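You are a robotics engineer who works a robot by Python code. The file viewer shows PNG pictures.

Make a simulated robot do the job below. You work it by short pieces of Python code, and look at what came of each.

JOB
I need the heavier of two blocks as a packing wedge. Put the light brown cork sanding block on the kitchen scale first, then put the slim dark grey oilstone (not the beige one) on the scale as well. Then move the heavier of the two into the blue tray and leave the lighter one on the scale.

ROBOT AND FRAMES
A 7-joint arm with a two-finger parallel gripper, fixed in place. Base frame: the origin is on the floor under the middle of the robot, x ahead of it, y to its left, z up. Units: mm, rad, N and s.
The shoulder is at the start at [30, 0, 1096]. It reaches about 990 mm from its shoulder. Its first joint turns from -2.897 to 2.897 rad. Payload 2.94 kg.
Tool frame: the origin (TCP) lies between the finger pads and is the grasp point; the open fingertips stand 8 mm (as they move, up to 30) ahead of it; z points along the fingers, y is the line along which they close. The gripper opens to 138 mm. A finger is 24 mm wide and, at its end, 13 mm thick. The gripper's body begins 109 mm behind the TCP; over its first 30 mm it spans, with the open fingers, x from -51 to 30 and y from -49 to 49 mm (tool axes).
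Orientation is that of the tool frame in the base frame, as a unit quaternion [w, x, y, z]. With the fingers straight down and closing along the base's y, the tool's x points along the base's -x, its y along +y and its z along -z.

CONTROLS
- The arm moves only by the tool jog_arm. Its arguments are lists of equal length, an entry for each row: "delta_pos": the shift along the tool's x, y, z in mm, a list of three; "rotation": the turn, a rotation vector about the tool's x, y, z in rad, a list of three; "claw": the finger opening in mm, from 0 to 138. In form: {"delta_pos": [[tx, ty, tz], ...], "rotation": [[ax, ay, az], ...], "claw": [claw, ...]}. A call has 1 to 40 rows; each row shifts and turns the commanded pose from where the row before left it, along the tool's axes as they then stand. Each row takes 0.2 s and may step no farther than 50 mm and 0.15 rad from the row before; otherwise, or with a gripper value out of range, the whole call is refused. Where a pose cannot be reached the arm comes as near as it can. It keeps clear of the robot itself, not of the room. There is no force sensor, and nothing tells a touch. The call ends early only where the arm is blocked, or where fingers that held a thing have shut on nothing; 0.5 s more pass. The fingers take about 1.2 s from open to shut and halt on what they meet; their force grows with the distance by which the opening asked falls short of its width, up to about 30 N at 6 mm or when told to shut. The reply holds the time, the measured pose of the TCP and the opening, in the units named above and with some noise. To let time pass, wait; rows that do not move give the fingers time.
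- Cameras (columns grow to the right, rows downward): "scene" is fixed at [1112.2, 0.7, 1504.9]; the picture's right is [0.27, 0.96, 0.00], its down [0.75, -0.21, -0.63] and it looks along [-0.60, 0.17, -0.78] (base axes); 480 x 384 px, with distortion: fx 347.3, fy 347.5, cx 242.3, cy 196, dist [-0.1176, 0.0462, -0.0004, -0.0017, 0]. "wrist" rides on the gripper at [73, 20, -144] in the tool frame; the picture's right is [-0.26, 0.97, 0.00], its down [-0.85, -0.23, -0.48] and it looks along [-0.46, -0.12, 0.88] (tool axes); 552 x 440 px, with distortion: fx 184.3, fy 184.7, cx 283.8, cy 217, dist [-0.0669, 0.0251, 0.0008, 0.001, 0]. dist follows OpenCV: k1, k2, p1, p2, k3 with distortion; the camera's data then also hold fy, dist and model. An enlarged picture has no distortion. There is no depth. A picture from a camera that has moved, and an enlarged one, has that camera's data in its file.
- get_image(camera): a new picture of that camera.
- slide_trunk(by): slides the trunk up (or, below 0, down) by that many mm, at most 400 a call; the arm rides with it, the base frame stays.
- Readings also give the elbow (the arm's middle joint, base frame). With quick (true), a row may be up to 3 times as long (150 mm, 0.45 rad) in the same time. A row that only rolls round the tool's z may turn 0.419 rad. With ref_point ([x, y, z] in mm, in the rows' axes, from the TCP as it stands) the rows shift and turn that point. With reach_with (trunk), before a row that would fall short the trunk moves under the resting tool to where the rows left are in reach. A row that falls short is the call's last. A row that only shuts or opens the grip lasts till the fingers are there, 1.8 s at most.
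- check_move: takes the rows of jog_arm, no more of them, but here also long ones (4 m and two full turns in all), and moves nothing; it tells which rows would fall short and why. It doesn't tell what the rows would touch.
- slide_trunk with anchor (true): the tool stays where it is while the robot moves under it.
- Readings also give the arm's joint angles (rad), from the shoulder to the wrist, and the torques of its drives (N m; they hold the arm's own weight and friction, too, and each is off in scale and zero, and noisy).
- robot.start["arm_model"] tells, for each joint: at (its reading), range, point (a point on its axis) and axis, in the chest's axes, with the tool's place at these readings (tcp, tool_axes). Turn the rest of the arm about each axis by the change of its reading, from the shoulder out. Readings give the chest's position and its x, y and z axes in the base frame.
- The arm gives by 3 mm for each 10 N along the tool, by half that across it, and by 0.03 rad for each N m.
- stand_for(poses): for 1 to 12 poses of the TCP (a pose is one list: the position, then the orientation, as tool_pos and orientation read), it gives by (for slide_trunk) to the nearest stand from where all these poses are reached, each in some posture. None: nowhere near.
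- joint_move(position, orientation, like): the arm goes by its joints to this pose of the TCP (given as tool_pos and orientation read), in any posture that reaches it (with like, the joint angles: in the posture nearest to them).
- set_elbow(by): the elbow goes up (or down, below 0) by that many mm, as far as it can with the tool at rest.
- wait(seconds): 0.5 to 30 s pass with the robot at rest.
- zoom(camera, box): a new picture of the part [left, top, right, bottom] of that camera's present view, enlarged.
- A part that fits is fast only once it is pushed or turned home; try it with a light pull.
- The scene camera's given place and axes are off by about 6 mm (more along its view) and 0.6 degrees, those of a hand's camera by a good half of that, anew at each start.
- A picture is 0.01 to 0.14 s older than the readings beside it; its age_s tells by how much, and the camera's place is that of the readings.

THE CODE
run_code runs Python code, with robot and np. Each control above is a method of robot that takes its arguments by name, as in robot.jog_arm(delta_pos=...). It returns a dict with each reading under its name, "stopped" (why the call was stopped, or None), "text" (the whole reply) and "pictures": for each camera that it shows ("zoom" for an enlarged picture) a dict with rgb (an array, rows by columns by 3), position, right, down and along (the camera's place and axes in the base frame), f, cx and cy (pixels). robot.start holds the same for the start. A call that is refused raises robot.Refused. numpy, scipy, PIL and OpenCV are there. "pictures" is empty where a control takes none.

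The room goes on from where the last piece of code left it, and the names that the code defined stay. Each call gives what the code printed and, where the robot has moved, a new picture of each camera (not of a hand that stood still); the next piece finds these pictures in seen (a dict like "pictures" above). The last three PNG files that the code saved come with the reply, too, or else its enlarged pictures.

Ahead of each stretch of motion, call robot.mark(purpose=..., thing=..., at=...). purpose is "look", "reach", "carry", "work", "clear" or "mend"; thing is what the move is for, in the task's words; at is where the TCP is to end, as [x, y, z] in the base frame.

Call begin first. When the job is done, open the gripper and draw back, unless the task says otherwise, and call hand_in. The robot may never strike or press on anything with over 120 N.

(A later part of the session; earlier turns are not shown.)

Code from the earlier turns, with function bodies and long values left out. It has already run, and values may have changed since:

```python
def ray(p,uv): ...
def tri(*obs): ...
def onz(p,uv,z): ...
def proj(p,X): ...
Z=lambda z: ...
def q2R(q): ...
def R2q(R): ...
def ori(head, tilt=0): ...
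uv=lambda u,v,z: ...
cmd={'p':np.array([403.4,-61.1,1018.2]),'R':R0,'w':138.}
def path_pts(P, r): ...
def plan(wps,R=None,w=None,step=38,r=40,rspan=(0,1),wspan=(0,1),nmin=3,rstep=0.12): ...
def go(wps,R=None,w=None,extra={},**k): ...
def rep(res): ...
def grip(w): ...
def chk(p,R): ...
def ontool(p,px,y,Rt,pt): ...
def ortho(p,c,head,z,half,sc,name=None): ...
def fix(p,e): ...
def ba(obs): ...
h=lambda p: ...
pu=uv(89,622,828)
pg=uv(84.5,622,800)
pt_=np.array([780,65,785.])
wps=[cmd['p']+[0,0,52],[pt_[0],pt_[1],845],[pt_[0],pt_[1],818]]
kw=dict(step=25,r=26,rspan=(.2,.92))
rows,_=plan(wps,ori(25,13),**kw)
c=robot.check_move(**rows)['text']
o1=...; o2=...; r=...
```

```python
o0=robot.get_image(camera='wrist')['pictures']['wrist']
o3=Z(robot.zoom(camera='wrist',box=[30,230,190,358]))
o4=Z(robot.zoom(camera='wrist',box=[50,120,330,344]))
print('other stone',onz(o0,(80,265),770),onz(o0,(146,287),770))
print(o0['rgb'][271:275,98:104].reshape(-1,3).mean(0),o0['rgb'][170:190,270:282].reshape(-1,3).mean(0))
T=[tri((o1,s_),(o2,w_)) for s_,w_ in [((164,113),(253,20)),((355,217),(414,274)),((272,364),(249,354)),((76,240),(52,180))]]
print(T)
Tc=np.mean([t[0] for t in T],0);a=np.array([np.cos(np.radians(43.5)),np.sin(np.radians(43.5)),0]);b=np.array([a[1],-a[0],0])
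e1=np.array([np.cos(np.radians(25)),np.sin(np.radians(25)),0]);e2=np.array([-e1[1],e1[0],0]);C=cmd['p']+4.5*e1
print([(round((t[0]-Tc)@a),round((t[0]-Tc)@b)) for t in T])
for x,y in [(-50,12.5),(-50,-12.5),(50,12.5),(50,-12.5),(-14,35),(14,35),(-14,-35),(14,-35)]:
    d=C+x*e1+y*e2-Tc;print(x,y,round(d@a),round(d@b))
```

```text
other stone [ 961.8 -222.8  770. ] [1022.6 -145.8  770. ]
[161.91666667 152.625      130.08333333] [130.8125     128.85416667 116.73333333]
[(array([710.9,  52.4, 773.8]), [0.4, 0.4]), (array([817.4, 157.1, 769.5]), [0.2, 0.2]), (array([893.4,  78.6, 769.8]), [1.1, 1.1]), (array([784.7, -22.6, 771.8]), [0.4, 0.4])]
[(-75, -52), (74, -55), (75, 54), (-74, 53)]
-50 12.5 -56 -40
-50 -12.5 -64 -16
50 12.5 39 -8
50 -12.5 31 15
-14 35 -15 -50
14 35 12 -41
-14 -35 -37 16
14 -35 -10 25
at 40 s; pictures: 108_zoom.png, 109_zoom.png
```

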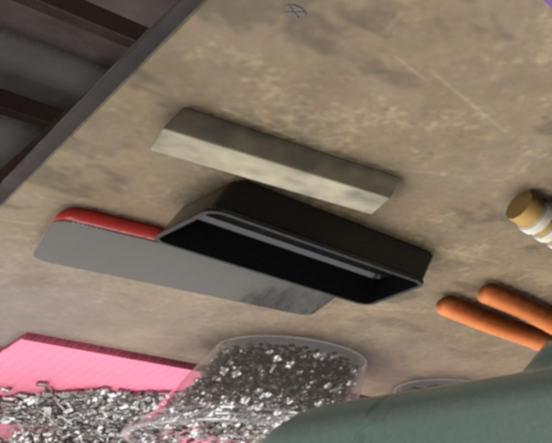

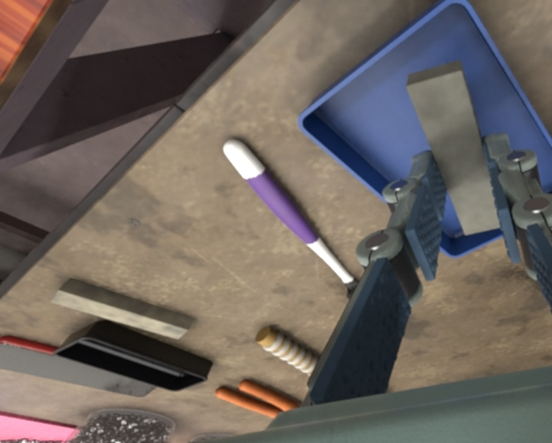

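```python
pt_=np.array([788.5,59.5,784.6])
wps=[[788.5,59.5,800],pt_];kw=dict(step=11,r=12)
rows,_=plan(wps,**kw);c=robot.check_move(**rows)['text'];print(c)
if 'every row' in c:
    robot.mark(purpose='carry',thing='slim dark grey oilstone (the heavier) into the blue tray',at=pt_.tolist())
    r=go(wps,**kw)
    p1=Z(robot.zoom(camera='scene',box=[180,245,290,335]))
    p2=Z(robot.zoom(camera='wrist',box=[180,110,400,286]))
```

```text
every row is in reach
stopped None pos [788.3, 59.8, 786.3] err [-0.2  0.3  1.7] rot err [-0.006 -0.002 -0.005] w 24.8
 q [0.012, 1.395, 0.253, 0.504, -0.187, 1.044, -0.347] tau [0.12, -23.23, 1.27, -6.14, 0.17, -0.34, -0.02] chest [-0.3, 0.5, 1096.6] elbow [391.7, 3.7, 1126.5]
at 41 s; pictures: scene, wrist, 112_zoom.png, 113_zoom.png
```

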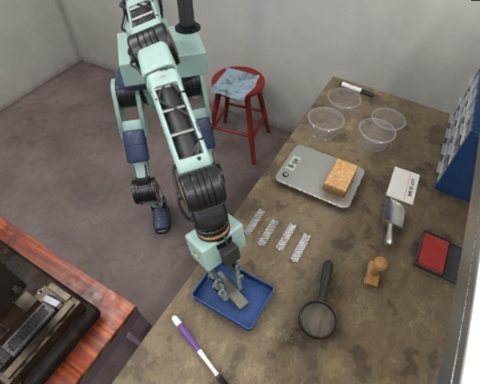

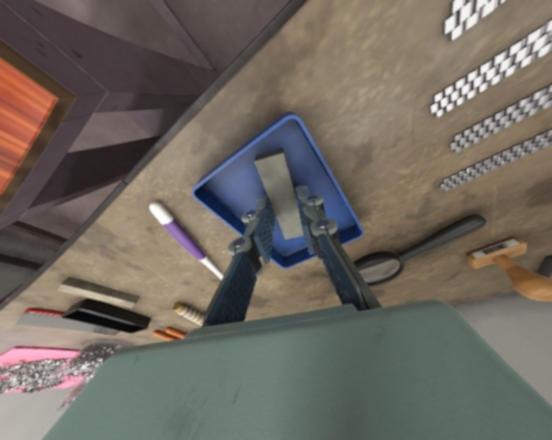

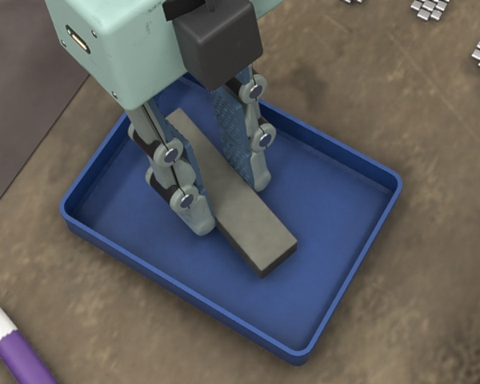

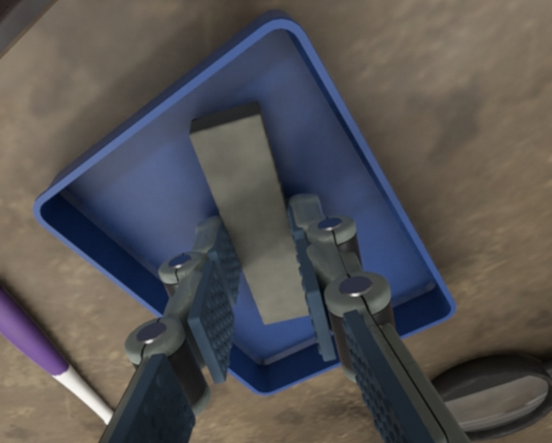

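```python
pe=[700,25,940]
robot.mark(purpose='clear',thing='slim dark grey oilstone',at=pe)
r=grip(40)
r=go([[778,55,850],pe],w=100,step=32,r=35,wspan=(.35,1))
q1=robot.zoom(camera='scene',box=[180,245,290,335])
q2=robot.zoom(camera='scene',box=[265,135,375,223])
q3=robot.zoom(camera='scene',box=[160,60,480,384])
```

```text
stopped None pos [788.3, 59.7, 786.4] err [-0.2  0.2  1.8] rot err [-0.006 -0.002 -0.005] w 39.9
 q [0.012, 1.395, 0.253, 0.503, -0.187, 1.044, -0.347] tau [-0.01, -22.76, 1.14, -5.61, 0.15, -0.39, 0.02] chest [-0.4, 0.5, 1096.6] elbow [391.7, 3.7, 1126.5]
stopped None pos [699.9, 24.6, 941.6] err [-0.1 -0.4  1.6] rot err [0.001 0.001 0.   ] w 100.4
 q [0.182, 0.824, 0.321, 1.203, -0.175, 0.939, -0.332] tau [0.03, -18.64, 2.06, -5.97, 0.18, -0.31, -0.03] chest [0.9, -0.6, 1097.0] elbow [312.0, -41.1, 1317.0]
at 44 s; pictures: scene, wrist, 117_zoom.png, 118_zoom.png, 119_zoom.png
```

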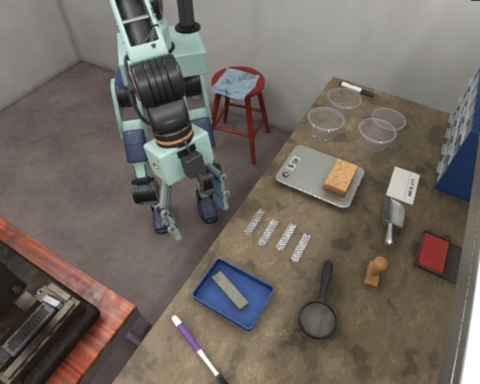

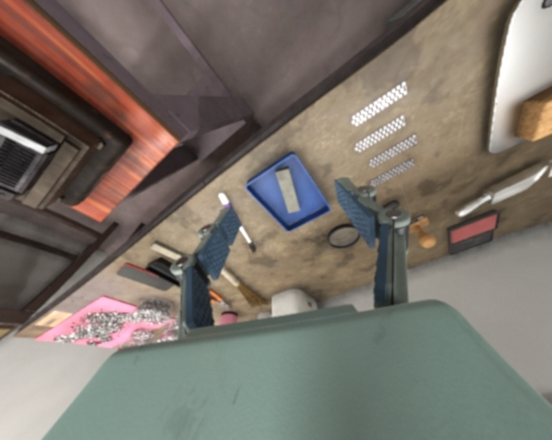

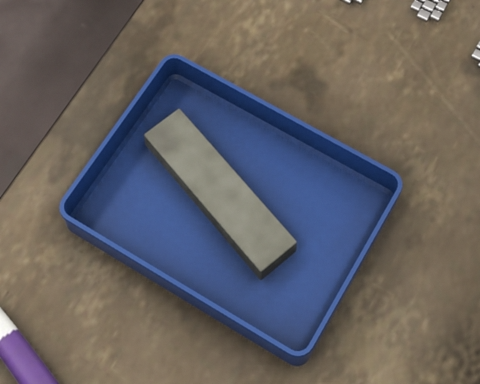

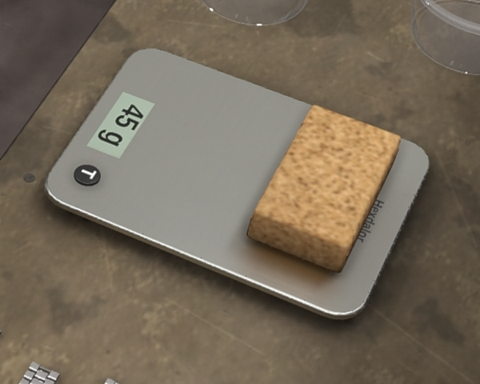

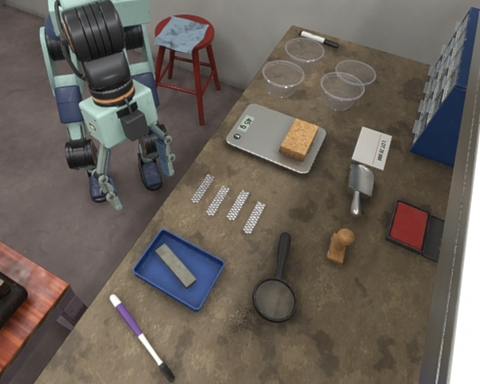

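Request:
hand_in()

```text
Handed in.
```

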